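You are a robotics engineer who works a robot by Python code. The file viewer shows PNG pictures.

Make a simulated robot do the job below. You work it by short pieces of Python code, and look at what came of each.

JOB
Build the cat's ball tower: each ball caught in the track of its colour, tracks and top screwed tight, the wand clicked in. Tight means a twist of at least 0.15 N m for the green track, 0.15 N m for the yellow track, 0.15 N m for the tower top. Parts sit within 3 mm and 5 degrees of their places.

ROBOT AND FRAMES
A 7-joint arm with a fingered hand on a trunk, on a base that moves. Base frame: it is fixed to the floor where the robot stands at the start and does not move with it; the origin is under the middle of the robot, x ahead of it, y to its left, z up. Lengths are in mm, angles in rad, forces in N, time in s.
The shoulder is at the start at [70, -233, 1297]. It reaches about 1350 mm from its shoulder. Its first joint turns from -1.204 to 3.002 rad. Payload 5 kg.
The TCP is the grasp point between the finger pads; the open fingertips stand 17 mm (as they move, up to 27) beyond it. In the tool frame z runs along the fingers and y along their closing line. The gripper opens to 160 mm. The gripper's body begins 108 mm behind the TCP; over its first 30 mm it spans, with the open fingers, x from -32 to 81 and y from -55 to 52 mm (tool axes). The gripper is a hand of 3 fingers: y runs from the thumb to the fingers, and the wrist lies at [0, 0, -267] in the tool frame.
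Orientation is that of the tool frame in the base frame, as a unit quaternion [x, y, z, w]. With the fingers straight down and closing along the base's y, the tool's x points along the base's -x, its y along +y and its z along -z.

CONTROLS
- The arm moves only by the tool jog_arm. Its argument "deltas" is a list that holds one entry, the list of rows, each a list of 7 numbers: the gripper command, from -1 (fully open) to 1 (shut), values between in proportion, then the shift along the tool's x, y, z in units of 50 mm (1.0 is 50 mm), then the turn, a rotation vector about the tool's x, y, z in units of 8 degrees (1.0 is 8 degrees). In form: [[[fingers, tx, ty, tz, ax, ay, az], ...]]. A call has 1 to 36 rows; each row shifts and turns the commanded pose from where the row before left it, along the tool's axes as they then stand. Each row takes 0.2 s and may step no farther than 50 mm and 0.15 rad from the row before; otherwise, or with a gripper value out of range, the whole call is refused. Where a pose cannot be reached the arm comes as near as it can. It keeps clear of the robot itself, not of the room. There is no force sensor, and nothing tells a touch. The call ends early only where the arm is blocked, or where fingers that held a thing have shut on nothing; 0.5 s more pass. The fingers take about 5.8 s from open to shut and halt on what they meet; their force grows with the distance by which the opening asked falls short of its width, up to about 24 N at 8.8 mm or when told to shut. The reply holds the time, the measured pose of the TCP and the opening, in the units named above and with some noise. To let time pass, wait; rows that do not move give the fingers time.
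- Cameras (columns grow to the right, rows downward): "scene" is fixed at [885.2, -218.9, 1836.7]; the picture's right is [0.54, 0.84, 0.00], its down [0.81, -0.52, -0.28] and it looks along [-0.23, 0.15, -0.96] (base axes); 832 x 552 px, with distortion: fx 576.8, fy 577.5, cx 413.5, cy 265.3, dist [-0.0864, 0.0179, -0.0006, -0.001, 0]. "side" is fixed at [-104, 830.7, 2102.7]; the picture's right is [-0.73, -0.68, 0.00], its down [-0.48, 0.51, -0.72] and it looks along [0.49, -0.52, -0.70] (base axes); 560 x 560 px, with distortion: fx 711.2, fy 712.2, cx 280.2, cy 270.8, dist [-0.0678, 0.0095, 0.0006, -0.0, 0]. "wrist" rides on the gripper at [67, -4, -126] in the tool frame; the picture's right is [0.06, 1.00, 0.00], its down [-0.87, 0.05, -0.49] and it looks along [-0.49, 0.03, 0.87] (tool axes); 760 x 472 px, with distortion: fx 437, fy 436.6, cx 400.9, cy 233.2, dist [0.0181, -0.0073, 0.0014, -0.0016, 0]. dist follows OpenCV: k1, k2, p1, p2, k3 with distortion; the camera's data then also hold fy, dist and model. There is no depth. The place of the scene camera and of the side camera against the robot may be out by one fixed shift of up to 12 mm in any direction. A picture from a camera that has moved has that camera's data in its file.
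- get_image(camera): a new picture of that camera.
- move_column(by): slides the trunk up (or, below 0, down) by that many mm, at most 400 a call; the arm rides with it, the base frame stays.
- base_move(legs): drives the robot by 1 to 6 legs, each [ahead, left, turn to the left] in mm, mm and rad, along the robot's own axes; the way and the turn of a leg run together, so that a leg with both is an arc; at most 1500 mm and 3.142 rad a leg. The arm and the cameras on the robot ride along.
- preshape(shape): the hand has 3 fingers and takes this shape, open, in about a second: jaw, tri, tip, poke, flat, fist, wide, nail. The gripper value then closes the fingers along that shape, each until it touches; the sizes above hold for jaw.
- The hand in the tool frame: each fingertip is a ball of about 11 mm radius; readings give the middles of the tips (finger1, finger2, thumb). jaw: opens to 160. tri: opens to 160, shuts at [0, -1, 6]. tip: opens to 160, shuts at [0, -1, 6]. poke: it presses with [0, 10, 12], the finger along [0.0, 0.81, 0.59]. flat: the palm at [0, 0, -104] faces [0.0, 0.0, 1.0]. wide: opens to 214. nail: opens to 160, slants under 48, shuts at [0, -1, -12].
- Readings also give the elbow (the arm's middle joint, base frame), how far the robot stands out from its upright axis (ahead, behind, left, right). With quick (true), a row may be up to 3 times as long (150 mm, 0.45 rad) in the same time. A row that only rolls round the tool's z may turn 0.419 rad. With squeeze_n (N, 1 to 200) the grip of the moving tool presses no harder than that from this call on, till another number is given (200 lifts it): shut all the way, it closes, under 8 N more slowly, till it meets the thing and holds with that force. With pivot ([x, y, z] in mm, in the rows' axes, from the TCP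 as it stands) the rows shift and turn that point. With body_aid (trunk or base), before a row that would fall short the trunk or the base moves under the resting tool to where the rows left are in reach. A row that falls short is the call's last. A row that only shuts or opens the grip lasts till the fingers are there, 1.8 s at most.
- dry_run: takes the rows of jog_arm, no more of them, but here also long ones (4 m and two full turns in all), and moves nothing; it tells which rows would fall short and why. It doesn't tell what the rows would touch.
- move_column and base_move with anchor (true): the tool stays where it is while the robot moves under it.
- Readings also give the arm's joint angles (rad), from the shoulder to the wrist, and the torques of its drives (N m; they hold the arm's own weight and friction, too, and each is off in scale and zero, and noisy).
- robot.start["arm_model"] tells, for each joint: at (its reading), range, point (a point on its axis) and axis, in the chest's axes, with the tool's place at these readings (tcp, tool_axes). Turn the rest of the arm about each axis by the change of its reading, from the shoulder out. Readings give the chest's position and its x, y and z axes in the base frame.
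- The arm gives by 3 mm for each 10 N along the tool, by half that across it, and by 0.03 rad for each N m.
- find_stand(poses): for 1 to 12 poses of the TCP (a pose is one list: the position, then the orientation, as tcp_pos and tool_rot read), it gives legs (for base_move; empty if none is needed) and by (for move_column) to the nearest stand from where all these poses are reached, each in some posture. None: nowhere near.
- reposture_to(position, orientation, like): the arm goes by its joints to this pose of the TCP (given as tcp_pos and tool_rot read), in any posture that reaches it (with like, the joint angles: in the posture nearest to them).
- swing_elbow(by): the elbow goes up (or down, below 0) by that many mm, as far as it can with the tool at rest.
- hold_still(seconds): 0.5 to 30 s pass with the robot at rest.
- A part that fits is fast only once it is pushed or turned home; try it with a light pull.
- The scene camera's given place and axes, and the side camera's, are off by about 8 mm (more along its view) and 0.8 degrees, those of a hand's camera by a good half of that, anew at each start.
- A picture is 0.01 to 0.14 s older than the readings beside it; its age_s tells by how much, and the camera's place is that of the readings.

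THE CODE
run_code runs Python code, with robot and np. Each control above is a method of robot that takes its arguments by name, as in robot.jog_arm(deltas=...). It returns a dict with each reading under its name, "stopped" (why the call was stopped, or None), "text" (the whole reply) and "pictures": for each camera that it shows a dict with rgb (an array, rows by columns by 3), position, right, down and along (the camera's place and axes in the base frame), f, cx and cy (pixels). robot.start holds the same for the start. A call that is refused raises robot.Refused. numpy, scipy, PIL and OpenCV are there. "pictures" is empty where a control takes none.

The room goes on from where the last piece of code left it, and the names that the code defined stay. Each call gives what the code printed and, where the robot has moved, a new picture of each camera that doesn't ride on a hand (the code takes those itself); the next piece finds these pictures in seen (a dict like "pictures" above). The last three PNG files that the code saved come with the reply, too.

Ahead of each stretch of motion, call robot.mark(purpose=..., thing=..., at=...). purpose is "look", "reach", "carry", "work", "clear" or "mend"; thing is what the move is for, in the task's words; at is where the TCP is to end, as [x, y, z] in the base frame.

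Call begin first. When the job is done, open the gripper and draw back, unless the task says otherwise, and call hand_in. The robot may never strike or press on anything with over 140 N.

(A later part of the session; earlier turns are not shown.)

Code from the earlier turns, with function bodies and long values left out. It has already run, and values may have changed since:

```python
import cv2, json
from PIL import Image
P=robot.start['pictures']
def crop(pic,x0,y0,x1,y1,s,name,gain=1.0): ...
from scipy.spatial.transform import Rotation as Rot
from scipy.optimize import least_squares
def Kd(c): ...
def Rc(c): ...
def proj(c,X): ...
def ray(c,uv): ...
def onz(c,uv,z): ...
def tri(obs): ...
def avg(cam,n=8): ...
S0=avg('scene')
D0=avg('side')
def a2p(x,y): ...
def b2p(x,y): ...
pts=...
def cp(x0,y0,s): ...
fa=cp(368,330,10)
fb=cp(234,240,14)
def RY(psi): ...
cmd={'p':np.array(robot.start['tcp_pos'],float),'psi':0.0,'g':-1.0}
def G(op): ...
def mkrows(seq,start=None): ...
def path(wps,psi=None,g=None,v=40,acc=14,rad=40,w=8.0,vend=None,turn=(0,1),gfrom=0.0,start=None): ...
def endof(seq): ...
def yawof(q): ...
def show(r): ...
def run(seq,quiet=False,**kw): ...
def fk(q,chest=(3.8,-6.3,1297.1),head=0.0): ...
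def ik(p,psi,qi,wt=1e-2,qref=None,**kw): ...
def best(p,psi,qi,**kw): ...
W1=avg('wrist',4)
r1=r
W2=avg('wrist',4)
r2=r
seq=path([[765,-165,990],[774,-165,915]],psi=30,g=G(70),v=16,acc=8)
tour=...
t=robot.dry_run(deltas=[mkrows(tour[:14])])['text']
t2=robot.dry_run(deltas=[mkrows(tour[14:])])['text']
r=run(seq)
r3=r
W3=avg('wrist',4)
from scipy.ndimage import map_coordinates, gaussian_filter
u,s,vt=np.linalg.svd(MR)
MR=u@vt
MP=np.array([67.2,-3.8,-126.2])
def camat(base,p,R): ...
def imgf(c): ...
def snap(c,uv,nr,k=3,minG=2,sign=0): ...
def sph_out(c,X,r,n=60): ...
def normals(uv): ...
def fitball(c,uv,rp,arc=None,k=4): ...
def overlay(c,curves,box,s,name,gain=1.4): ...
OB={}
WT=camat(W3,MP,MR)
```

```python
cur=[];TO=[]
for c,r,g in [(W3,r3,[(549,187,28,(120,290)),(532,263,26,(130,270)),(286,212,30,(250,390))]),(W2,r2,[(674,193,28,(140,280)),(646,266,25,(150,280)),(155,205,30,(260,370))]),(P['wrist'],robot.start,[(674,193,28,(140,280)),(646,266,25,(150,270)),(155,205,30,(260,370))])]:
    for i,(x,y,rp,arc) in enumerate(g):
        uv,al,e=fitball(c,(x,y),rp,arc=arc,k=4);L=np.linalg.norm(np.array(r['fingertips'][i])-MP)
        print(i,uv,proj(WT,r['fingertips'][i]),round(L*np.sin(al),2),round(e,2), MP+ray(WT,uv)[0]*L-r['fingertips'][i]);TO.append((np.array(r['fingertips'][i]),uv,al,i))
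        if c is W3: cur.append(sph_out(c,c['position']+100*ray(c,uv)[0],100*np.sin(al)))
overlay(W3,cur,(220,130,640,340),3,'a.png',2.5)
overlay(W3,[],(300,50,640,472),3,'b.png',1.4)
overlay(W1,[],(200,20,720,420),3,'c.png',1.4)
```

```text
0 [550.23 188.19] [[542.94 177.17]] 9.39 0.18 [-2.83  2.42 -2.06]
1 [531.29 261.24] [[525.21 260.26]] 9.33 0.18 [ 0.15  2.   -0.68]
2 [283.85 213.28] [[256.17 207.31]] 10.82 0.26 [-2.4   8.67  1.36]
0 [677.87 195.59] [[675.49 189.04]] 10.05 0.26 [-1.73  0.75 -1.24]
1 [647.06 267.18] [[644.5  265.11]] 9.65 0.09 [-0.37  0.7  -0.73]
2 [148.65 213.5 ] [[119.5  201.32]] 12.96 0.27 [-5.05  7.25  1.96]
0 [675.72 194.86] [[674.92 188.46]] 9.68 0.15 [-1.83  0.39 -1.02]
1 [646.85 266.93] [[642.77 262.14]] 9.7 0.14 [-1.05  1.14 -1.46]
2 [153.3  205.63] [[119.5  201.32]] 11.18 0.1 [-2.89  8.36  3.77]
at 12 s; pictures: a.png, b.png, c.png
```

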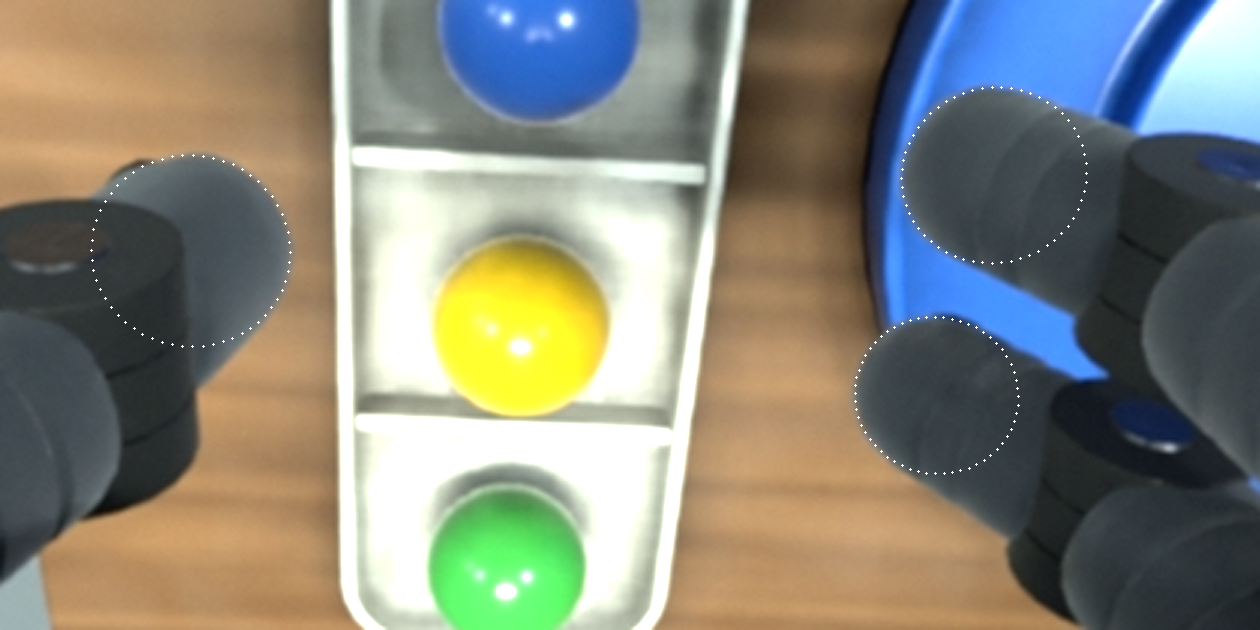

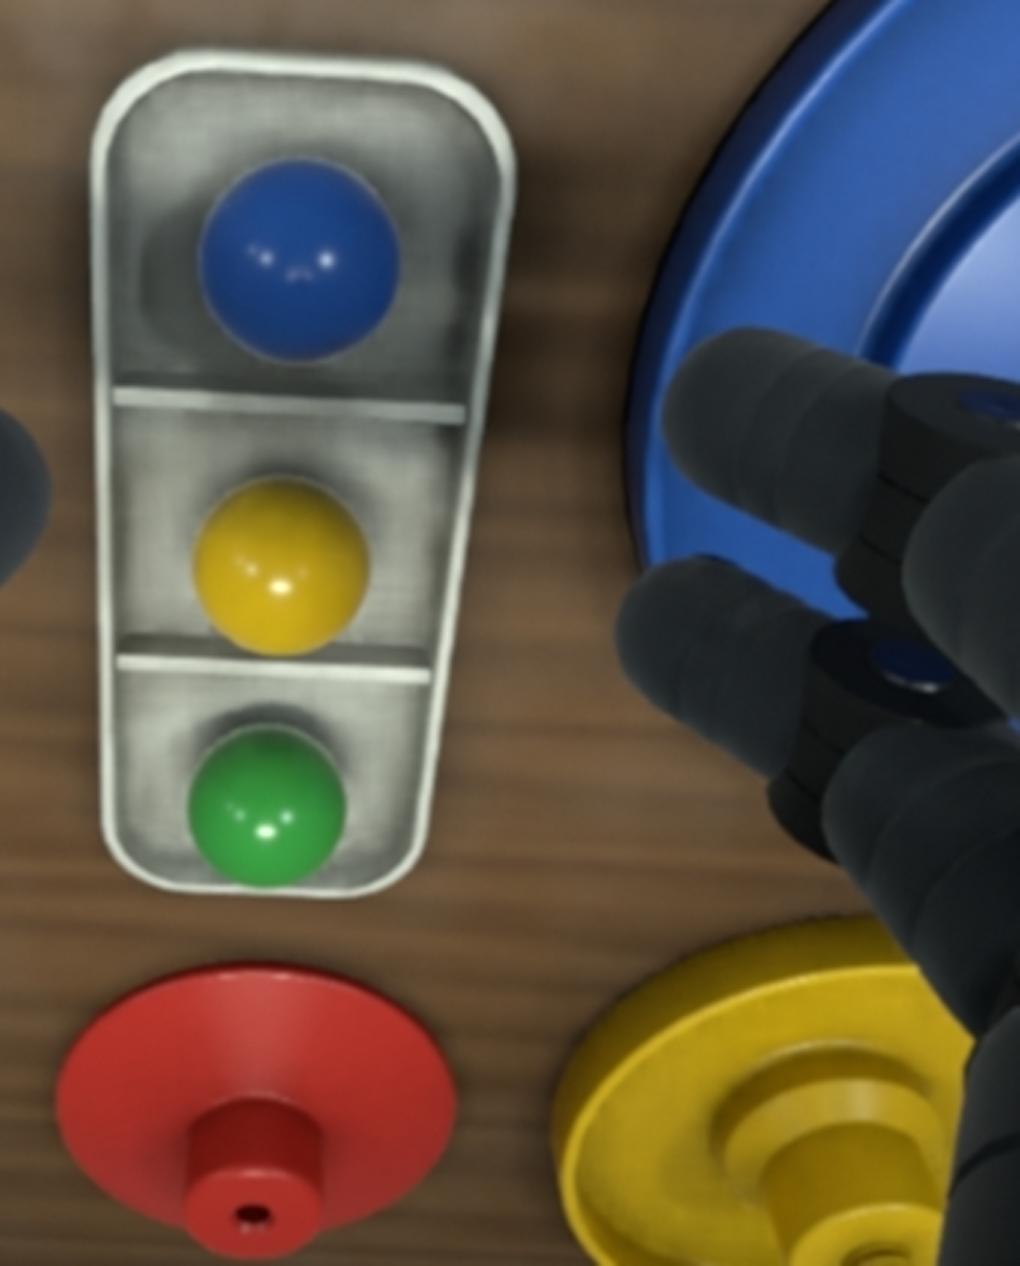

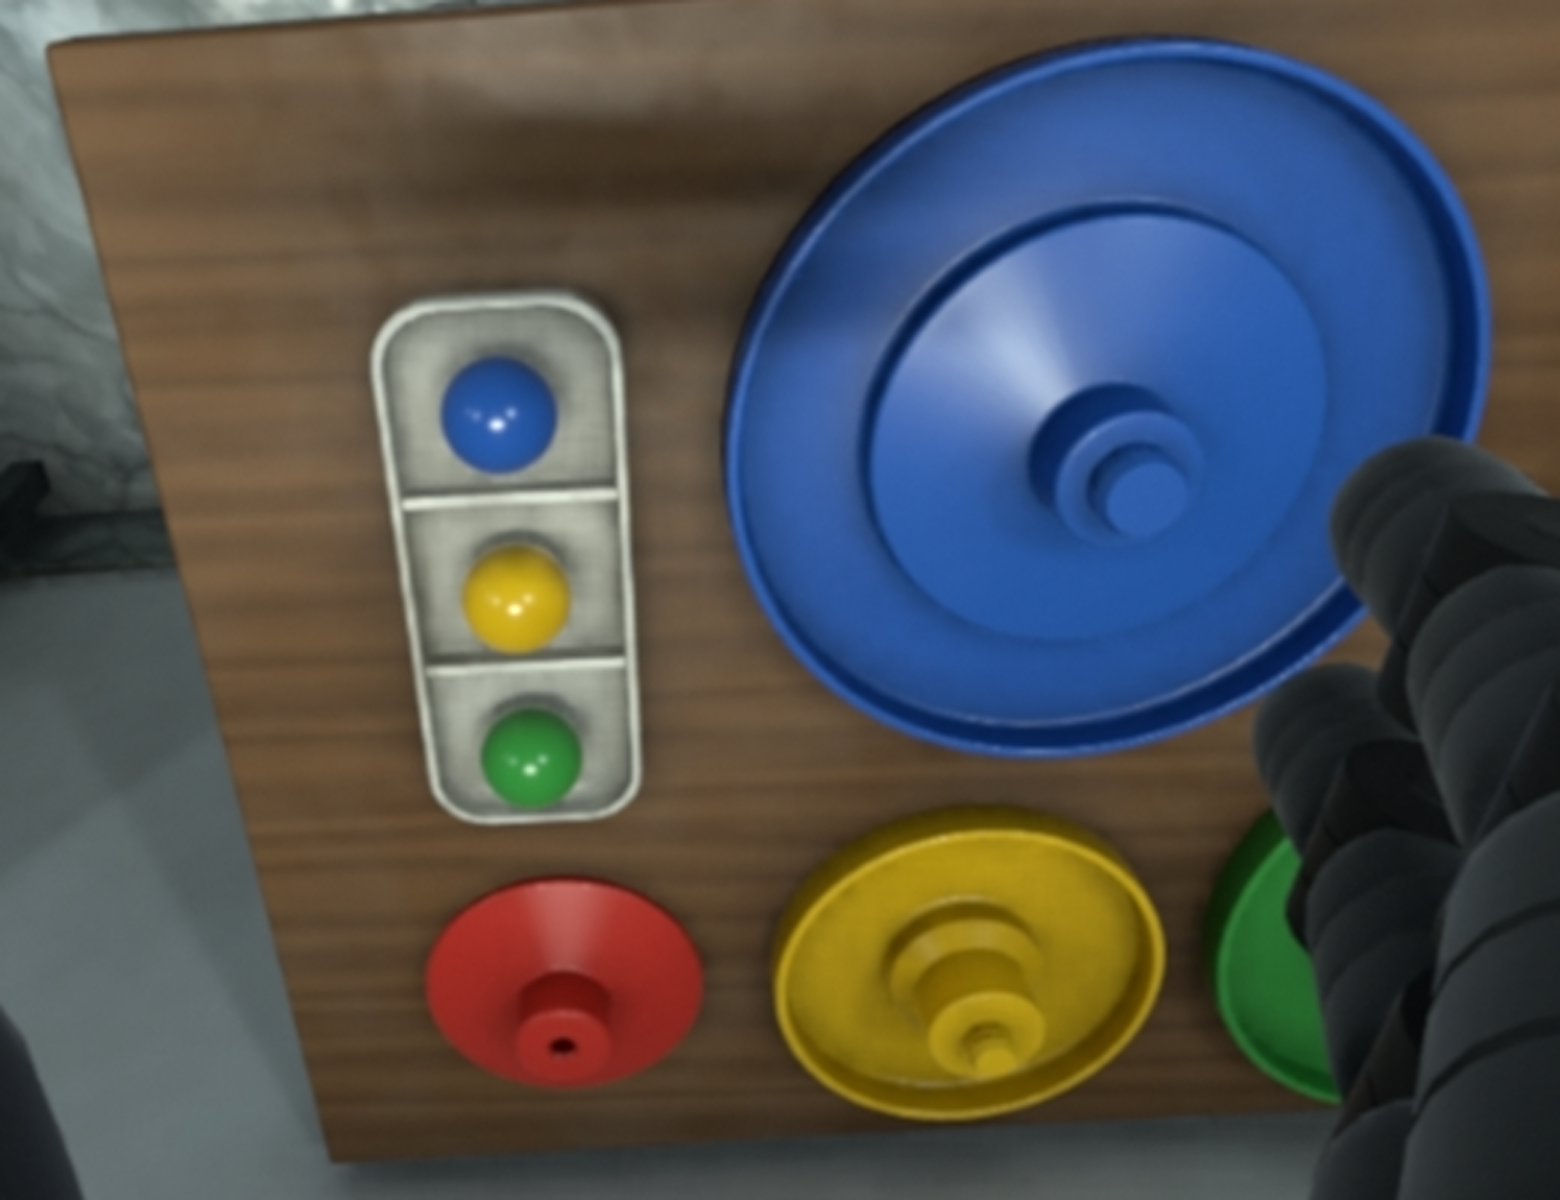

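```python
def toolpose(W,r,c=None):
    Rw=Rc(W)@MR.T;pw=W['position']-Rw@MP
    Rm=Rot.from_matrix([Rw,Rot.from_quat(r['tool_rot']).as_matrix()]).mean()
    return (pw+np.array(r['tcp_pos']))/2,Rm.as_matrix()
VIEWS={'W1':(W1,*toolpose(W1,r1)),'W2':(W2,*toolpose(W2,r2)),'W3':(W3,*toolpose(W3,r3))}
PO=[] # view,name,uv,sigma
for (v,k),(uv,al) in OB.items(): PO.append((v,k,uv,0.5 if v=='D0' else 0.2))
for k,(a,b) in pts.items():
    if 'ball' in k: continue
    PO.append(('S0',k,a2p(*a),0.4))
    if k not in('c1','c2'): PO.append(('D0',k,b2p(*b),0.4))
PO=[o for o in PO if o[1] not in ('c1','c2')]
f1=cp(200,20,3);f2=cp(300,20,3);f3=cp(300,50,3)
PO+=[('S0','c3',np.array([316.3,396]),.7),('D0','c3',b2p(1190,146),.7),('W1','c3',f1(48,46),.7),('S0','c4',np.array([556,514]),.7),('D0','c4',b2p(378,37),.7),('W1','c4',f1(331,1163),.7),
('W1','bstud',f1(1146,498),.5),('W1','ystud',f1(993,1059),.6),('W1','rhole',f1(562,1046),.5),('W2','bstud',f2(832,493),.5),('W2','ystud',f2(681,1053),.6),('W2','rhole',f2(251,1038),.5),('W3','rhole',f3(253,1217),.7)]
for k,a,b,w1,w3 in [('d1',(562,222),(742,502),(622,493),(472,414)),('d2',(380,586),(815,240),(399,506),(104,396)),('d3',(880,385),(410,456),(629,661),(437,677)),('d4',(697,752),(492,192),(422,671),(109,662))]:
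    PO+=[('S0',k,fa(*a),.5),('D0',k,fb(*b),.7),('W1',k,f1(*w1),.7),('W3',k,f3(*w3),1.)]
PT={k:tri([({'S0':S0,'D0':D0}[v],uv) for v,n,uv,s in PO if n==k and v in('S0','D0')])[0] for k in sorted({o[1] for o in PO})}
def rv(x): return Rot.from_rotvec(np.radians(x)).as_matrix()
def BA():
    global CAM,MPc,MRc,TP,rb
    vs=list(VIEWS);ks=list(PT)
    def unpack(x):
        C={'S0':camat(S0,S0['position']+x[0:3]+x[18:21],rv(x[3:6])@Rc(S0)),'D0':camat(D0,D0['position']+x[6:9]+x[18:21],rv(x[9:12])@Rc(D0))}
        mp=MP+x[12:15];mr=rv(x[15:18])@MR;tp={}
        for i,v in enumerate(vs):
            W,p,R=VIEWS[v];d=x[24+6*i:30+6*i];R=rv(d[3:])@R;p=p+d[:3];C[v]=camat(W,p+R@mp,R@mr);tp[v]=(p,R)
        C['T']=camat(W1,mp,mr)
        return C,dict(zip(ks,x[24+6*len(vs):].reshape(-1,3))),mp,mr,tp
    def f(x):
        C,X,mp,mr,tp=unpack(x)
        res=[x[0:3]/6,x[3:6]/.5,x[6:9]/6,x[9:12]/.5,x[12:15]/3.5,x[15:18]/.3,x[18:21]/5,[(x[21]-18)/1,(x[22]-10)/1,(x[23]-11.5)/1]]
        d=x[24:24+6*len(vs)].reshape(-1,6);res+=[(d[:,:3]/.8).ravel(),(d[:,3:]/.1).ravel()]
        for v in C:
            o=[q for q in PO if q[0]==v]
            if o: res.append(((proj(C[v],[X[q[1]] for q in o])-np.array([q[2] for q in o]))/np.array([q[3] for q in o])[:,None]).ravel())
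        res.append([(np.arcsin(x[21]/np.linalg.norm(X[k]-C[v]['position']))-al)*C[v]['f']/.2 for (v,k),(uv,al) in OB.items() if v!='D0'])
        res.append(((proj(C['T'],[t[0] for t in TO])-np.array([t[1] for t in TO]))/2.5).ravel())
        return np.concatenate(res)
    x0=np.r_[np.zeros(21),18,10,11.5,np.zeros(6*len(vs)),np.concatenate([PT[k] for k in ks])]
    s=least_squares(f,x0,loss='soft_l1',f_scale=2);x=s.x
    sd=np.sqrt(np.diag(np.linalg.inv(s.jac.T@s.jac)))
    CAM,X,MPc,MRc,TP=unpack(x);PT.update(X);rb=x[21]
    print('rms',np.sqrt(np.mean(s.fun**2)),'scene',x[:6],'side',x[6:12],'shift',x[18:21],'\nmount',x[12:18],sd[12:18],'rb',x[21])
    for i,v in enumerate(vs): print(v,TP[v][0],x[24+6*i:30+6*i])
    for i,k in enumerate(ks): print(k,X[k],sd[24+6*len(vs)+3*i:][:3])
TO.pop(5)
BA()
```

```text
rms 0.5085552984142058 scene [-0.36  1.71  1.25  0.25  0.06  0.08] side [ 2.25  0.16 -2.77  0.25 -0.12  0.01] shift [ 1.3   1.3  -1.02] 
mount [ 4.75 -6.48 -7.17 -0.01  0.2  -0.11] [0.71 0.8  0.74 0.2  0.22 0.18] rb 17.37648614648329
W1 [ 703.06 -165.86 1066.29] [-0.34 -0.52  0.16 -0.01 -0.01  0.04]
W2 [ 702.77 -162.51 1067.44] [-0.25  0.65  0.    0.04  0.   -0.05]
W3 [ 773.11 -162.98  915.3 ] [ 0.58 -0.15 -0.14 -0.02  0.03  0.01]
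bball [ 773.47 -170.12  821.51] [1.06 0.94 2.1 ]
bstud [700.05   0.13 856.11] [1.   1.41 1.87]
c3 [ 742.56 -325.71  794.04] [1.36 1.45 3.49]
c4 [1135.99  -85.16  795.49] [2.78 1.86 3.15]
d1 [ 782.14 -123.74  812.67] [1.2  1.16 2.5 ]
d2 [ 818.4  -185.16  813.36] [1.36 1.04 2.62]
d3 [836.5  -92.14 811.45] [1.38 1.27 2.36]
d4 [ 872.14 -153.92  812.43] [1.52 1.14 2.43]
gball [ 881.1  -107.46  821.51] [1.36 1.14 1.96]
gstud [794.66 249.95 856.51] [1.77 2.16 2.4 ]
pink [577.15 170.29 920.69] [1.52 1.96 2.14]
rhole [988.49 -41.56 833.6 ] [1.78 1.46 2.16]
wtop [577.17 169.61 862.91] [1.55 1.96 2.32]
yball [ 827.31 -138.83  822.06] [1.2  1.02 1.98]
ystud [903.07  92.46 854.46] [1.57 1.73 2.01]
at 12 s; pictures: none, as the robot has not moved
```

```python
cmd['p']=cmd['p']+np.array([-0.8,1.7,0.3])
seq=path([[774.6,-172.1,875],[774.6,-172.1,836]],g=G(48),v=14,acc=8,vend=3)
r=run(seq);r4=r
def wview(name,r,n=3):
    W=avg('wrist',n);p,R=toolpose(W,r);VIEWS[name]=(W,p,R);CAM[name]=camat(W,p+R@MPc,R@MRc);print(name,'pose-cmd',p-cmd['p']);return CAM[name]
c=wview('W4',r)
CT=camat(c,MPc,MRc)
overlay(c,[sph_out(c,PT[k],rb) for k in ['bball','yball','gball']]+[sph_out(CT,t,11) for t in r['fingertips']],(160,60,660,472),3,'c.png',1.6)
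```

```text
t 14.5 stop None tcp [774.4, -171.9, 837.3] cmd [ 774.6 -172.1  836. ] 30.0 ypr [30.02  0.   -0.  ] gap 47.0
   tips [[14.7, 35.0, 6.0], [-14.8, 35.1, 5.6], [-0.3, -35.4, 5.7]] q [0.489, 2.002, -1.183, 1.986, -0.836, 0.101, 0.586] tau [6.23, 40.02, 13.44, -3.18, -0.05, 0.15, -0.01]
W4 pose-cmd [-0.48  0.57  1.65]
at 15 s; pictures: scene, side, c.png
```

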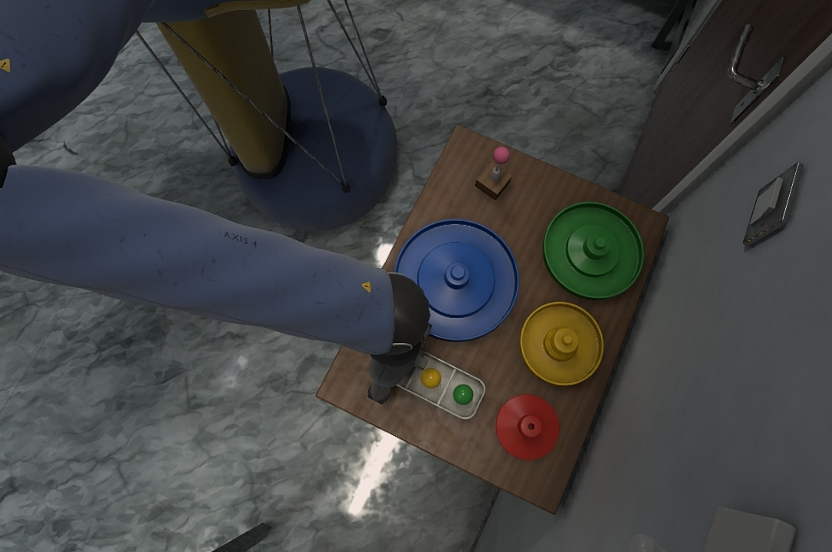

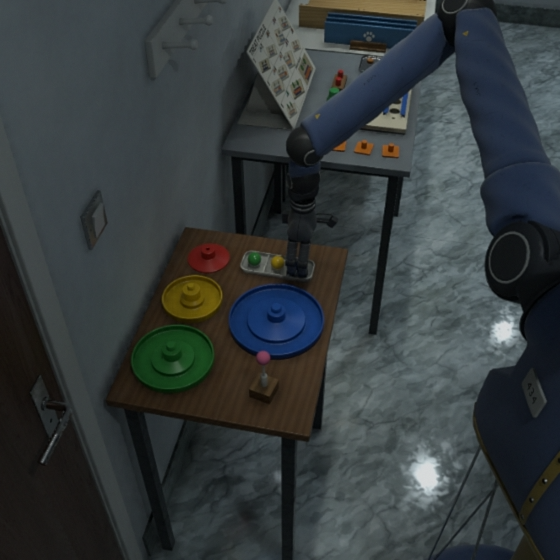

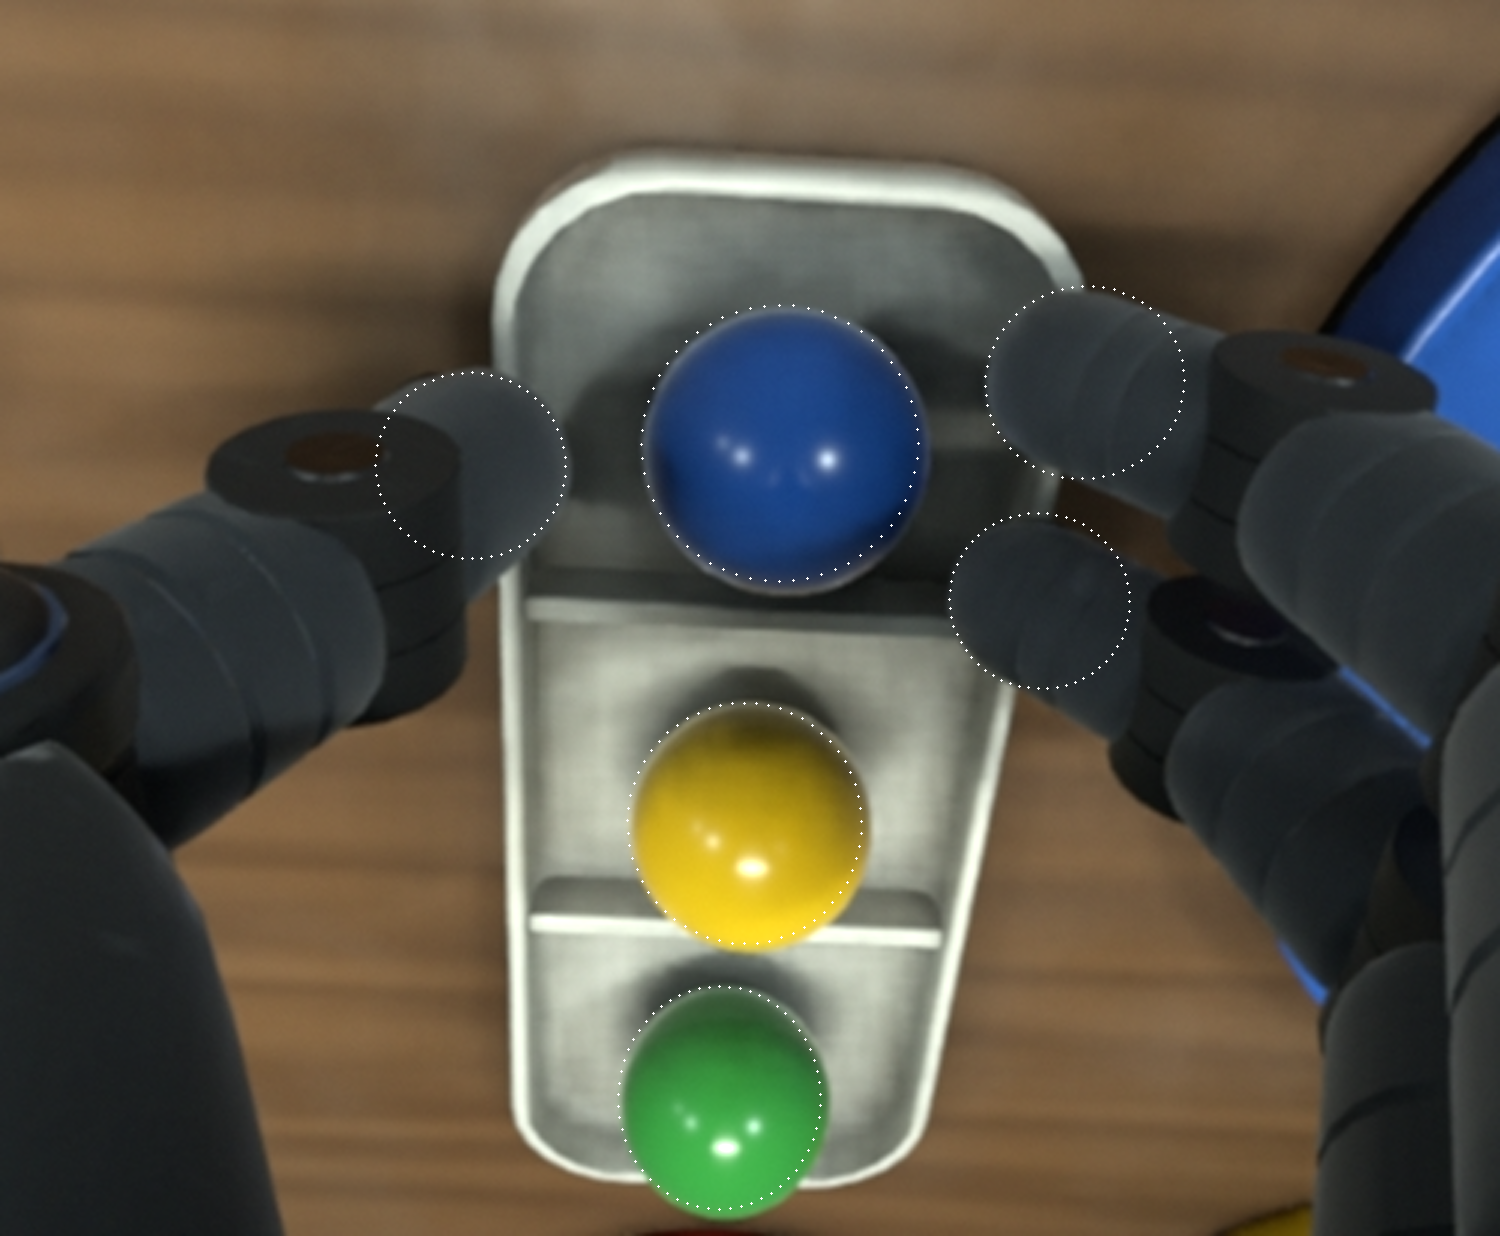

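```python
f4=cp(160,60,3)
for k,(x,y,rp) in zip(['bball','yball','gball'],[(787,452,143),(751,829,122),(726,1104,110)]):
    uv,al,e=fitball(c,f4(x,y),rp/3,k=3);OB['W4',k]=(uv,al);PO.append(('W4',k,uv,.3));print(k,uv,e,17.5/np.sin(al))
for i,(x,y,rp,arc) in enumerate([(1080,385,92,(120,290)),(1035,603,82,(100,180)),(475,468,96,(250,390))]):
    uv,al,e=fitball(c,f4(x,y),rp/3,arc=arc,k=3);print(uv,proj(CT,r['fingertips'][i]),e,np.sin(al)*np.linalg.norm(r['fingertips'][i]-MPc))
    if i!=1: TO.append((np.array(r['fingertips'][i]),uv,al,i))
PO+=[('W4','d2',f4(514,607),1.5),('W4','d4',f4(518,920),1.5),('W4','d3',f4(953,938),1.5)]
BA()
def circ(cxy,r,z,n=120):
    th=np.arange(n)*2*np.pi/n;return np.c_[cxy[0]+r*np.cos(th),cxy[1]+r*np.sin(th),np.full(n,z)]
def fitcirc(views,cxy,r,z,k=(4,2,1.5),fixc=False,mask=None):
    x=np.array([*cxy[:2],r,z],float)
    for kk in k:
        E=[]
        for v in views:
            c=CAM[v];o=proj(c,circ(x[:2],x[2],x[3]));e,ok=snap(c,o,normals(o),kk if v[0]=='W' else min(kk,1.5));E.append((c,e[ok]))
        def f(y):
            cc=x[:2] if fixc else y[:2]
            return np.concatenate([(np.linalg.norm(onz(c,e,y[3])[:,:2]-cc,axis=1)-y[2])*c['f']/np.linalg.norm(c['position']-[*cc,y[3]]) for c,e in E if len(e)])
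        s=least_squares(f,x,loss='cauchy',f_scale=.3);x=s.x
    return x,np.median(np.abs(s.fun))
B=PT['bstud']
cs=[]
for r_,z_ in [(12,856),(22,843),(22,822),(70,812),(114,818),(110,803)]:
    x,e=fitcirc(['W1','W2','S0','D0'],B,r_,z_);print(x,e);cs.append(circ(x[:2],x[2],x[3]))
overlay(CAM['W1'],[proj(CAM['W1'],q) for q in cs],(430,20,710,290),4,'a.png')
overlay(CAM['D0'],[proj(CAM['D0'],q) for q in cs],(222,278,332,364),10,'b.png',1.8)
```

```text
bball [421.44 210.29] 0.10058366140586633 160.23513618885022
yball [409.92 333.86] 0.3051487771121012 195.9365220047316
gball [401.27 425.56] 0.388093234097346 240.2500342834307
[519.78 187.14] [[520.46 187.32]] 0.5140206642218744 10.398472305791866
[510.73 255.5 ] [[505.59 259.71]] 0.3543880035339425 13.223407751373868
[317.17 215.24] [[316.88 214.88]] 0.28424680481421266 11.550142762998235
rms 0.7759987672710166 scene [-1.3   1.87  0.95  0.24  0.11  0.07] side [ 4.12 -0.12 -3.34  0.11 -0.03  0.05] shift [ 1.84  1.21 -1.6 ] 
mount [ 4.89 -6.43 -7.16  0.    0.15 -0.11] [0.61 0.66 0.69 0.17 0.18 0.17] rb 17.452456077075716
W1 [ 703.04 -165.85 1066.33] [-0.36 -0.51  0.2  -0.03  0.03  0.1 ]
W2 [ 702.74 -162.54 1067.43] [-0.27  0.62 -0.    0.03  0.04  0.01]
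W3 [ 772.77 -162.79  915.73] [ 0.24  0.05  0.29 -0.02  0.05  0.01]
W4 [ 774.47 -171.7   837.18] [ 0.34 -0.17 -0.47  0.04 -0.1  -0.1 ]
bball [ 772.21 -170.52  825.89] [0.8  0.74 1.63]
bstud [699.55  -0.93 857.92] [0.83 1.2  1.6 ]
c3 [ 741.84 -324.86  797.56] [1.17 1.23 3.18]
c4 [1133.84  -85.46  797.4 ] [2.42 1.67 2.66]
d1 [ 781.17 -124.26  815.33] [0.98 0.99 2.17]
d2 [ 817.13 -185.21  816.21] [1.12 0.83 2.07]
d3 [835.04 -92.76 814.48] [1.11 1.09 1.81]
d4 [ 870.72 -154.22  814.98] [1.25 0.94 1.86]
gball [ 879.81 -107.83  823.37] [1.06 0.93 1.48]
gstud [793.51 248.7  857.99] [1.61 1.9  2.18]
pink [576.67 169.16 922.52] [1.41 1.76 2.  ]
rhole [986.85 -42.12 835.32] [1.48 1.26 1.71]
wtop [576.61 168.43 864.93] [1.43 1.75 2.14]
yball [ 826.26 -139.07  823.89] [0.93 0.83 1.51]
ystud [901.77  91.47 855.88] [1.34 1.5  1.66]
[699.76  -0.36  11.02 857.75] 0.21634659185985242
[699.73  -0.32  20.97 843.63] 0.21236209477905138
[700.07  -0.98  22.67 822.49] 0.2094879217099041
[699.91  -0.46  69.15 813.87] 0.21328271505477672
[699.96  -0.7  113.36 814.33] 0.23371974286136146
[700.61  -1.27 110.58 803.97] 0.2738000932390332
at 15 s; pictures: a.png, b.png
```

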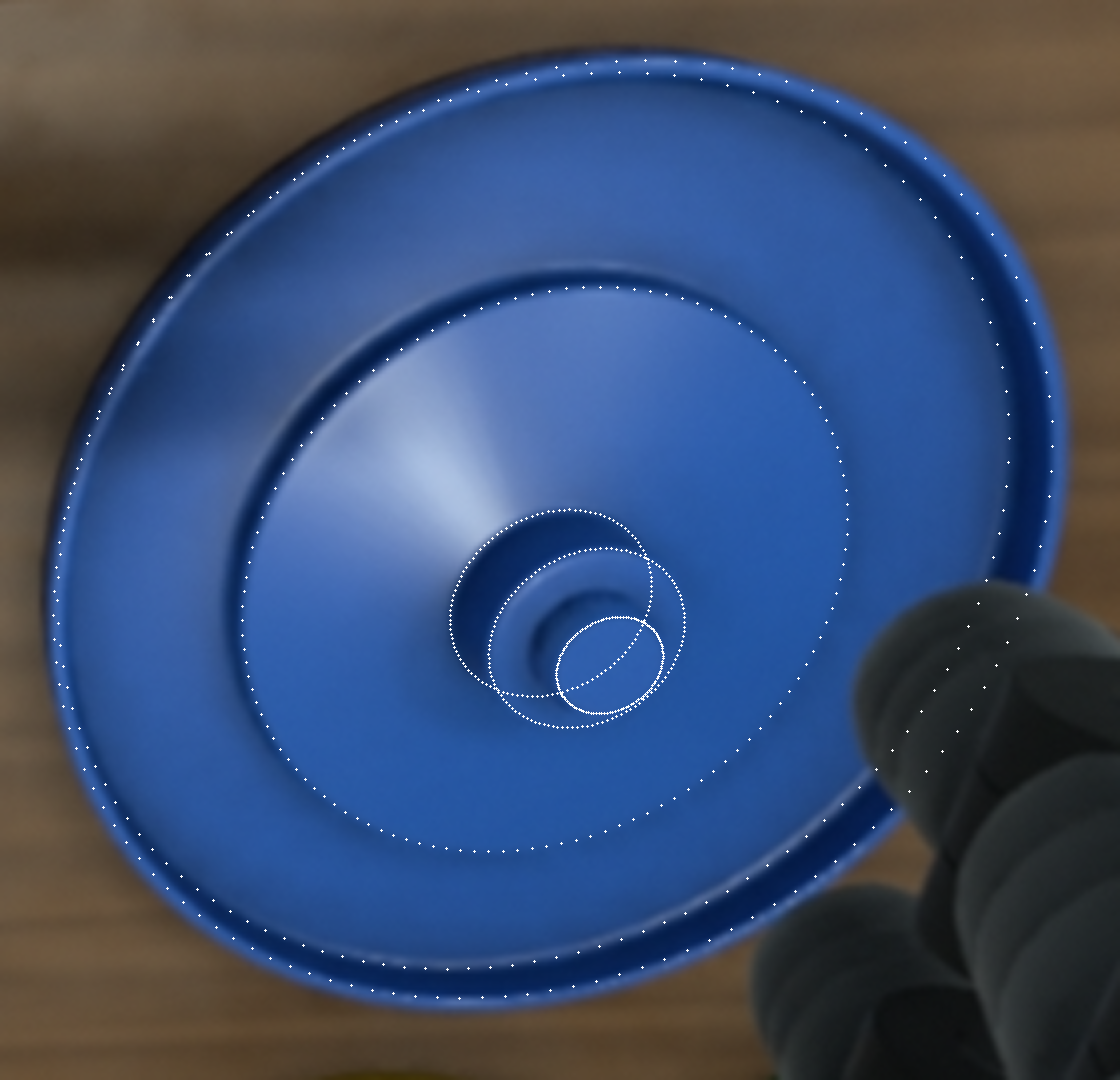

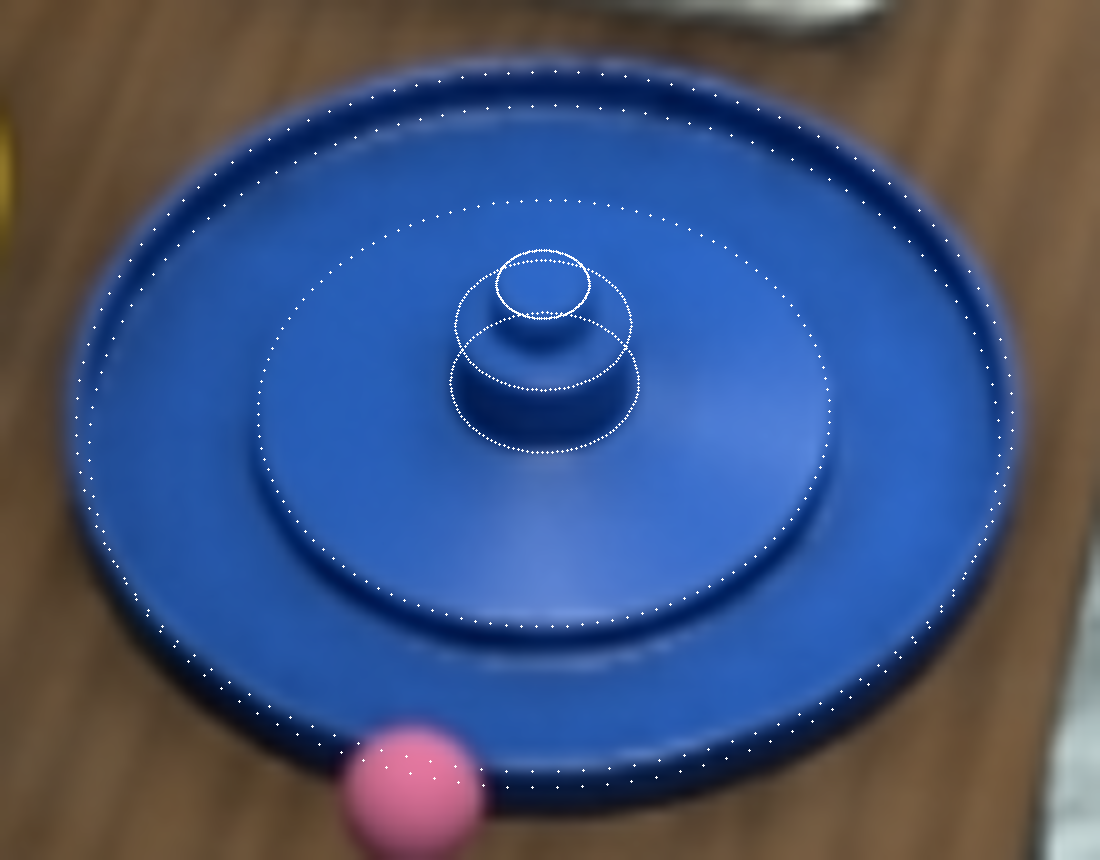

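```python
p=np.array([773.9,-172.7,832.0])
r=run([((cmd['p']+p)/2,30,G(40)),(p,30,G(38)),(p,30,1.0)],squeeze_n=8)
c=wview('W5',r);VIEWS.pop('W5')
CT=camat(c,MPc,MRc)
uv,al,e=fitball(c,(420,215),49,k=6);print('ball in tool',MPc+ray(CT,uv)[0]*17.6/np.sin(al),e)
overlay(c,[sph_out(CT,t,11) for t in r['fingertips']],(220,100,620,350),3,'c.png',1.6)
```

```text
t 16.4 stop None tcp [773.6, -172.0, 833.3] cmd [ 773.9 -172.7  832. ] 30 ypr [30.02  0.   -0.  ] gap 28.2
   tips [[15.1, 23.9, 5.7], [-14.8, 24.0, 6.2], [0.0, -24.3, 3.6]] q [0.487, 1.997, -1.189, 1.984, -0.831, 0.098, 0.585] tau [4.57, 40.79, 13.03, -4.43, -0.04, 0.12, 0.02]
W5 pose-cmd [0.37 0.76 0.66]
ball in tool [1.93 2.05 7.  ] 0.1467965684882875
at 17 s; pictures: scene, side, c.png
```

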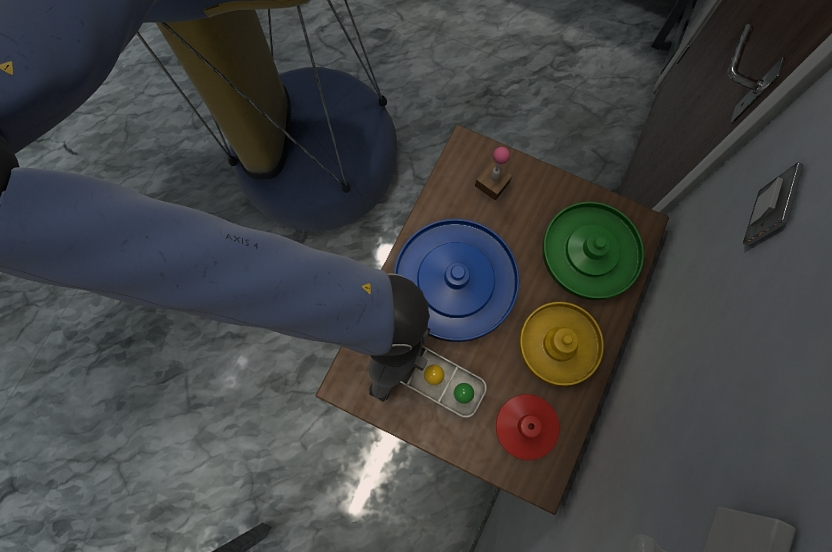

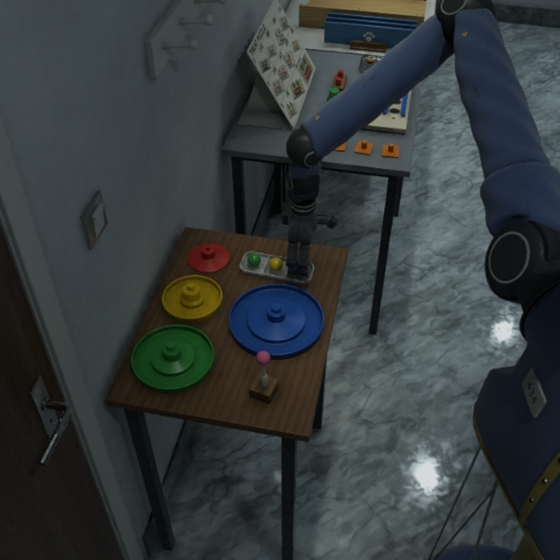

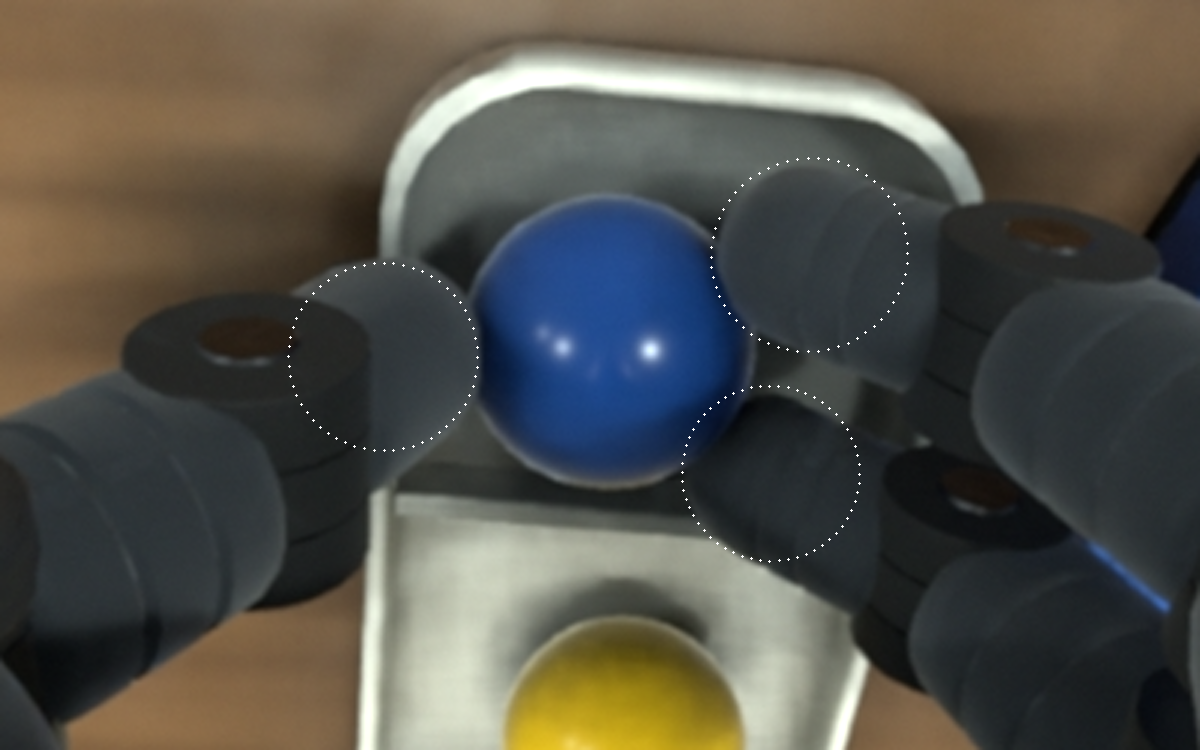

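```python
robot.mark(purpose='carry',thing='blue ball',at=[778,42,833])
seq=path([[773.9,-172.7,872],[778,42,872],[778,42,845]],v=26,acc=7,rad=25)
print(len(seq));r=run(seq)
c=wview('W6',r);r6=r
uv,al,e=fitball(c,(420,215),49,k=6);print('ball in tool',uv,MPc+ray(CT,uv)[0]*18/np.sin(al),e)
overlay(c,[proj(c,q) for q in cs],(0,0,760,472),2,'c.png',1.5)
```

```text
14
t 17.8 stop stopped in row 5: the held thing left the tool; the commanded pose is now the measured one tcp [774.8, -136.2, 871.8] cmd [778.  42. 845.] 30.0 ypr [30.02 -0.03 -0.11] gap 13.0
   tips [[15.4, 17.1, 6.3], [-15.3, 16.5, 5.7], [-0.8, -17.2, 5.6]] q [0.501, 1.998, -1.079, 2.016, -0.939, 0.115, 0.637] tau [6.74, 40.93, 14.61, -3.09, 0.13, 0.35, -0.22]
time: 17.8
tcp_pos: [774.8, -136.2, 871.8]
tool_rot: [-0.259, 0.966, -0.001, 0.0]
finger_gap: 13.0
shape: jaw
fingertips: [[15.4, 17.1, 6.3], [-15.3, 16.5, 5.7], [-0.8, -17.2, 5.6]]
joint angles: [0.501, 1.998, -1.079, 2.016, -0.939, 0.115, 0.637]
joint torques: [6.74, 40.93, 14.61, -3.09, 0.13, 0.35, -0.22]
elbow: [560.8, -417.4, 1484.8]
joints allow a turn about the tool's z of: [2.443, -3.84]
trunk travel left (down, up): [-687.0, 253.0]
robot x, y, heading: [-71.7, 6.3, 0.992]
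stands out: [397.0, 280.0, 280.0, 860.0]
chest position: [-63.2, 4.2, 1296.4]
chest axes: [[0.5446, 0.8387, -0.0017], [-0.8387, 0.5446, 0.0068], [0.0066, -0.0023, 1.0]]
stopped in row 5: the held thing left the tool; the commanded pose is now the measured one
W6 pose-cmd [  -3.72 -178.5    27.31]
ball in tool [420.99 215.12] [-0.78  2.08 11.11] 0.37430724415490235
at 18 s; pictures: scene, side, c.png
```

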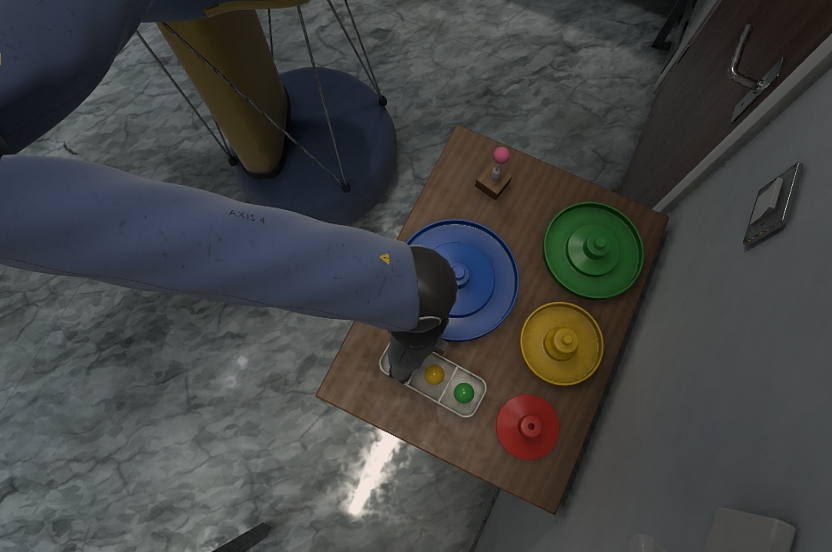

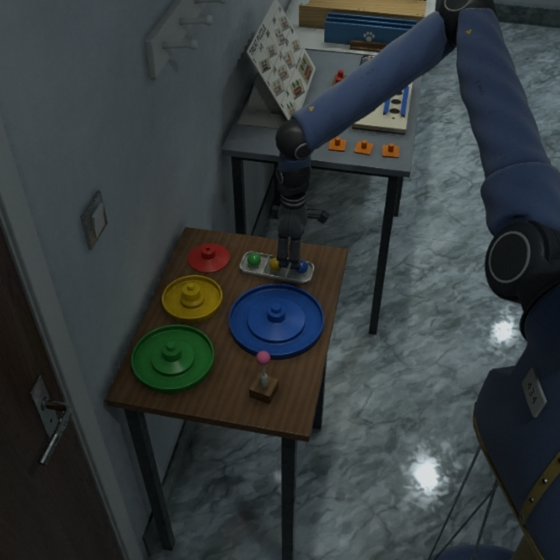

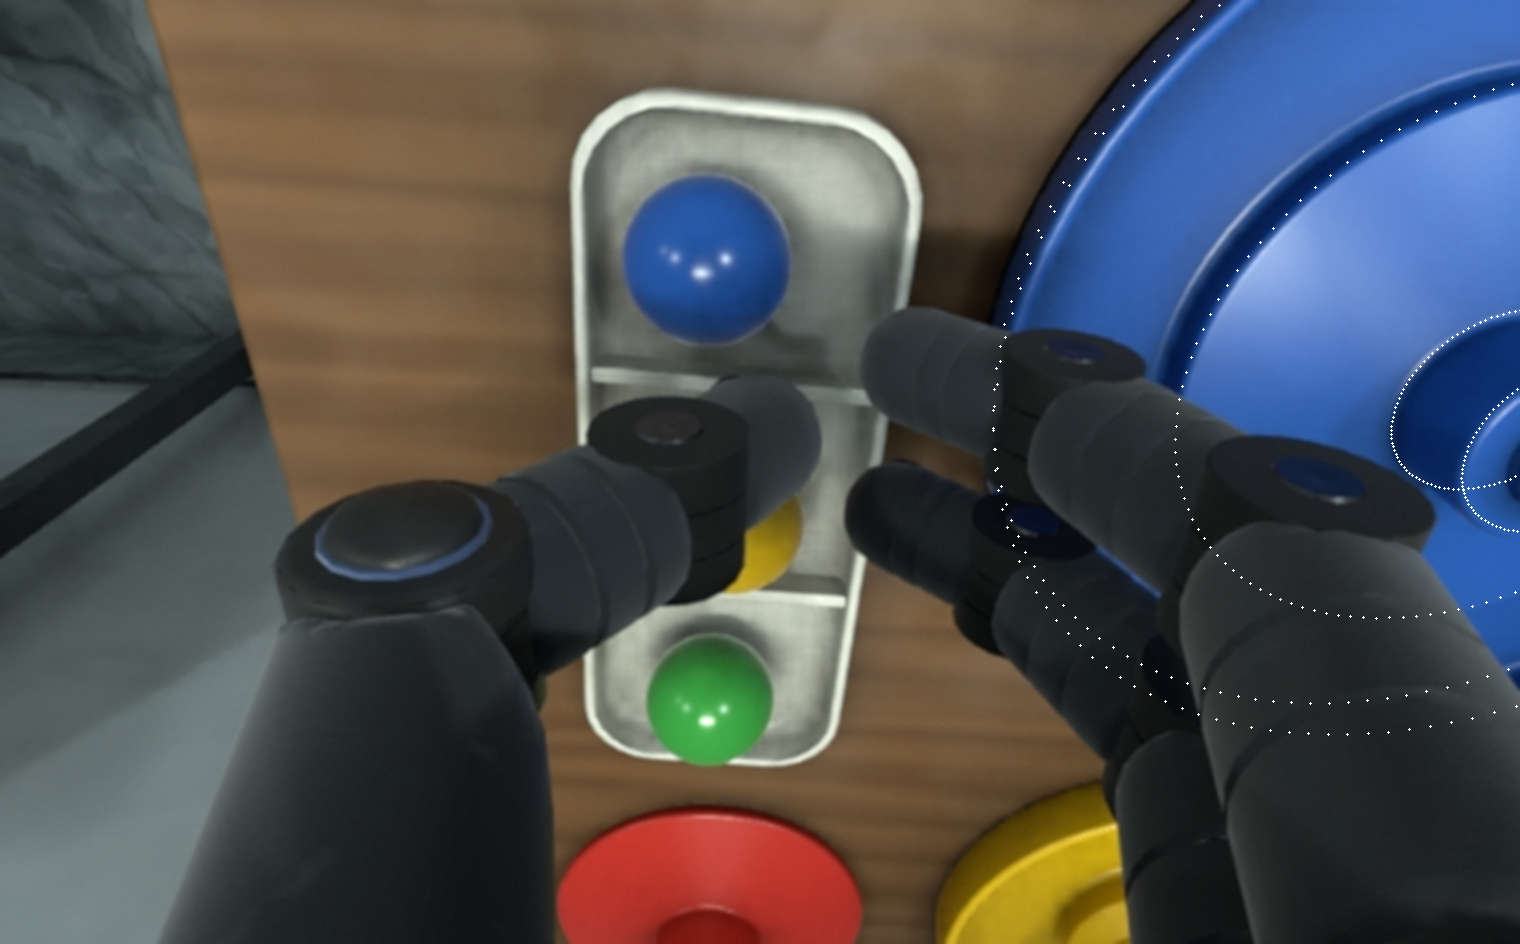

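```python
cmd['p']=VIEWS['W6'][1].copy();print(cmd);VIEWS.pop('W6')
c=CAM['W6']
for k,g in [('b',(353,130,42)),('g',(355,350,32))]:
    uv,al,e=fitball(c,g[:2],g[2],k=3);print(k,uv,e,c['position']+ray(c,uv)[0]*18/np.sin(al),onz(c,uv,823))
for v in ['W1','W2','W3','W4']:
    print(v,[ (CAM[v]['position']+ray(CAM[v],OB[v,k][0])[0]*18/np.sin(OB[v,k][1])) for k in ['bball','yball','gball']])
ex=np.array([np.cos(np.radians(30)),np.sin(np.radians(30)),0]);ey=np.array([-ex[1],ex[0],0])
def ortho(c,o,z,xr,yr,s=6,ex=ex,ey=ey):
    a,b=np.meshgrid(np.arange(yr[0],yr[1],1/s),np.arange(xr[0],xr[1],1/s))
    X=np.array([o[0],o[1],z])+a.reshape(-1,1)*ey+b.reshape(-1,1)*ex
    Y=(X-c['position'])@Rc(c);x=Y[:,0]/Y[:,2];y=Y[:,1]/Y[:,2];k1,k2,p1,p2,_=c['dist'];r2=x*x+y*y;f=1+k1*r2+k2*r2*r2
    u=c['f']*(x*f+2*p1*x*y+p2*(r2+2*x*x))+c['cx'];v=c['fy']*(y*f+p1*(r2+2*y*y)+2*p2*x*y)+c['cy']
    return cv2.remap(imgf(c),u.reshape(a.shape).astype(np.float32),v.reshape(a.shape).astype(np.float32),cv2.INTER_CUBIC)
ims=[ortho(CAM[v],(773,-170.3),814.5,(-40,170),(-45,45),5) for v in ['W3','W4','W6']]
Image.fromarray(np.clip(np.hstack(ims)*1.2,0,255).astype(np.uint8)).save('a.png')
for im in ims:
    for x in (-5,20,62,124):
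        pr=im[(x+40)*5-8:(x+40)*5+8].mean((0,2));d=np.gradient(gaussian_filter(pr,1))
        print(x,np.array([d[:90].argmax(),d[:90].argmin(),360+d[360:].argmax(),360+d[360:].argmin()])/5-45)
```

```text
{'p': array([ 774.28, -136.5 ,  872.31]), 'psi': 30.0, 'g': 1.0}
b [353.07 130.5 ] 0.14748664515979004 [ 774.38 -168.36  815.07] [[ 771.99 -168.9   823.  ]]
g [354.59 349.68] 0.1654146681126839 [ 884.93 -101.58  816.51] [[ 879.17 -104.31  823.  ]]
W1 [array([ 778.01, -168.97,  808.78]), array([ 834.46, -136.2 ,  807.6 ]), array([ 891.38, -103.17,  805.21])]
W2 [array([ 777.74, -169.21,  809.35]), array([ 834.53, -136.39,  807.45]), array([ 891.24, -103.34,  805.48])]
W3 [array([ 775.76, -168.17,  811.65]), array([ 830.14, -136.69,  816.14]), array([ 886.8 , -103.59,  813.77])]
W4 [array([ 773.58, -169.54,  823.  ]), array([ 827.69, -137.91,  821.57]), array([ 881.22, -106.85,  821.99])]
-5 [-37.6 -35.   34.8  37.6]
20 [-37.6 -34.8  35.   37.8]
62 [-37.2 -34.8  35.2  38. ]
124 [-37.2 -34.4  35.6  38.2]
-5 [-37.2 -34.4  42.2  27.4]
20 [-42.  -31.4  27.   40.4]
62 [-37.  -34.6  35.8  38.4]
124 [-36.8 -34.2  36.2  38.6]
-5 [-28.2 -32.2  44.2  40. ]
20 [-29.2 -27.2  28.8  37.6]
62 [-39.2 -44.6  29.8  37.2]
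124 [-32.8 -30.2  39.8  42.4]
at 18 s; pictures: a.png
```

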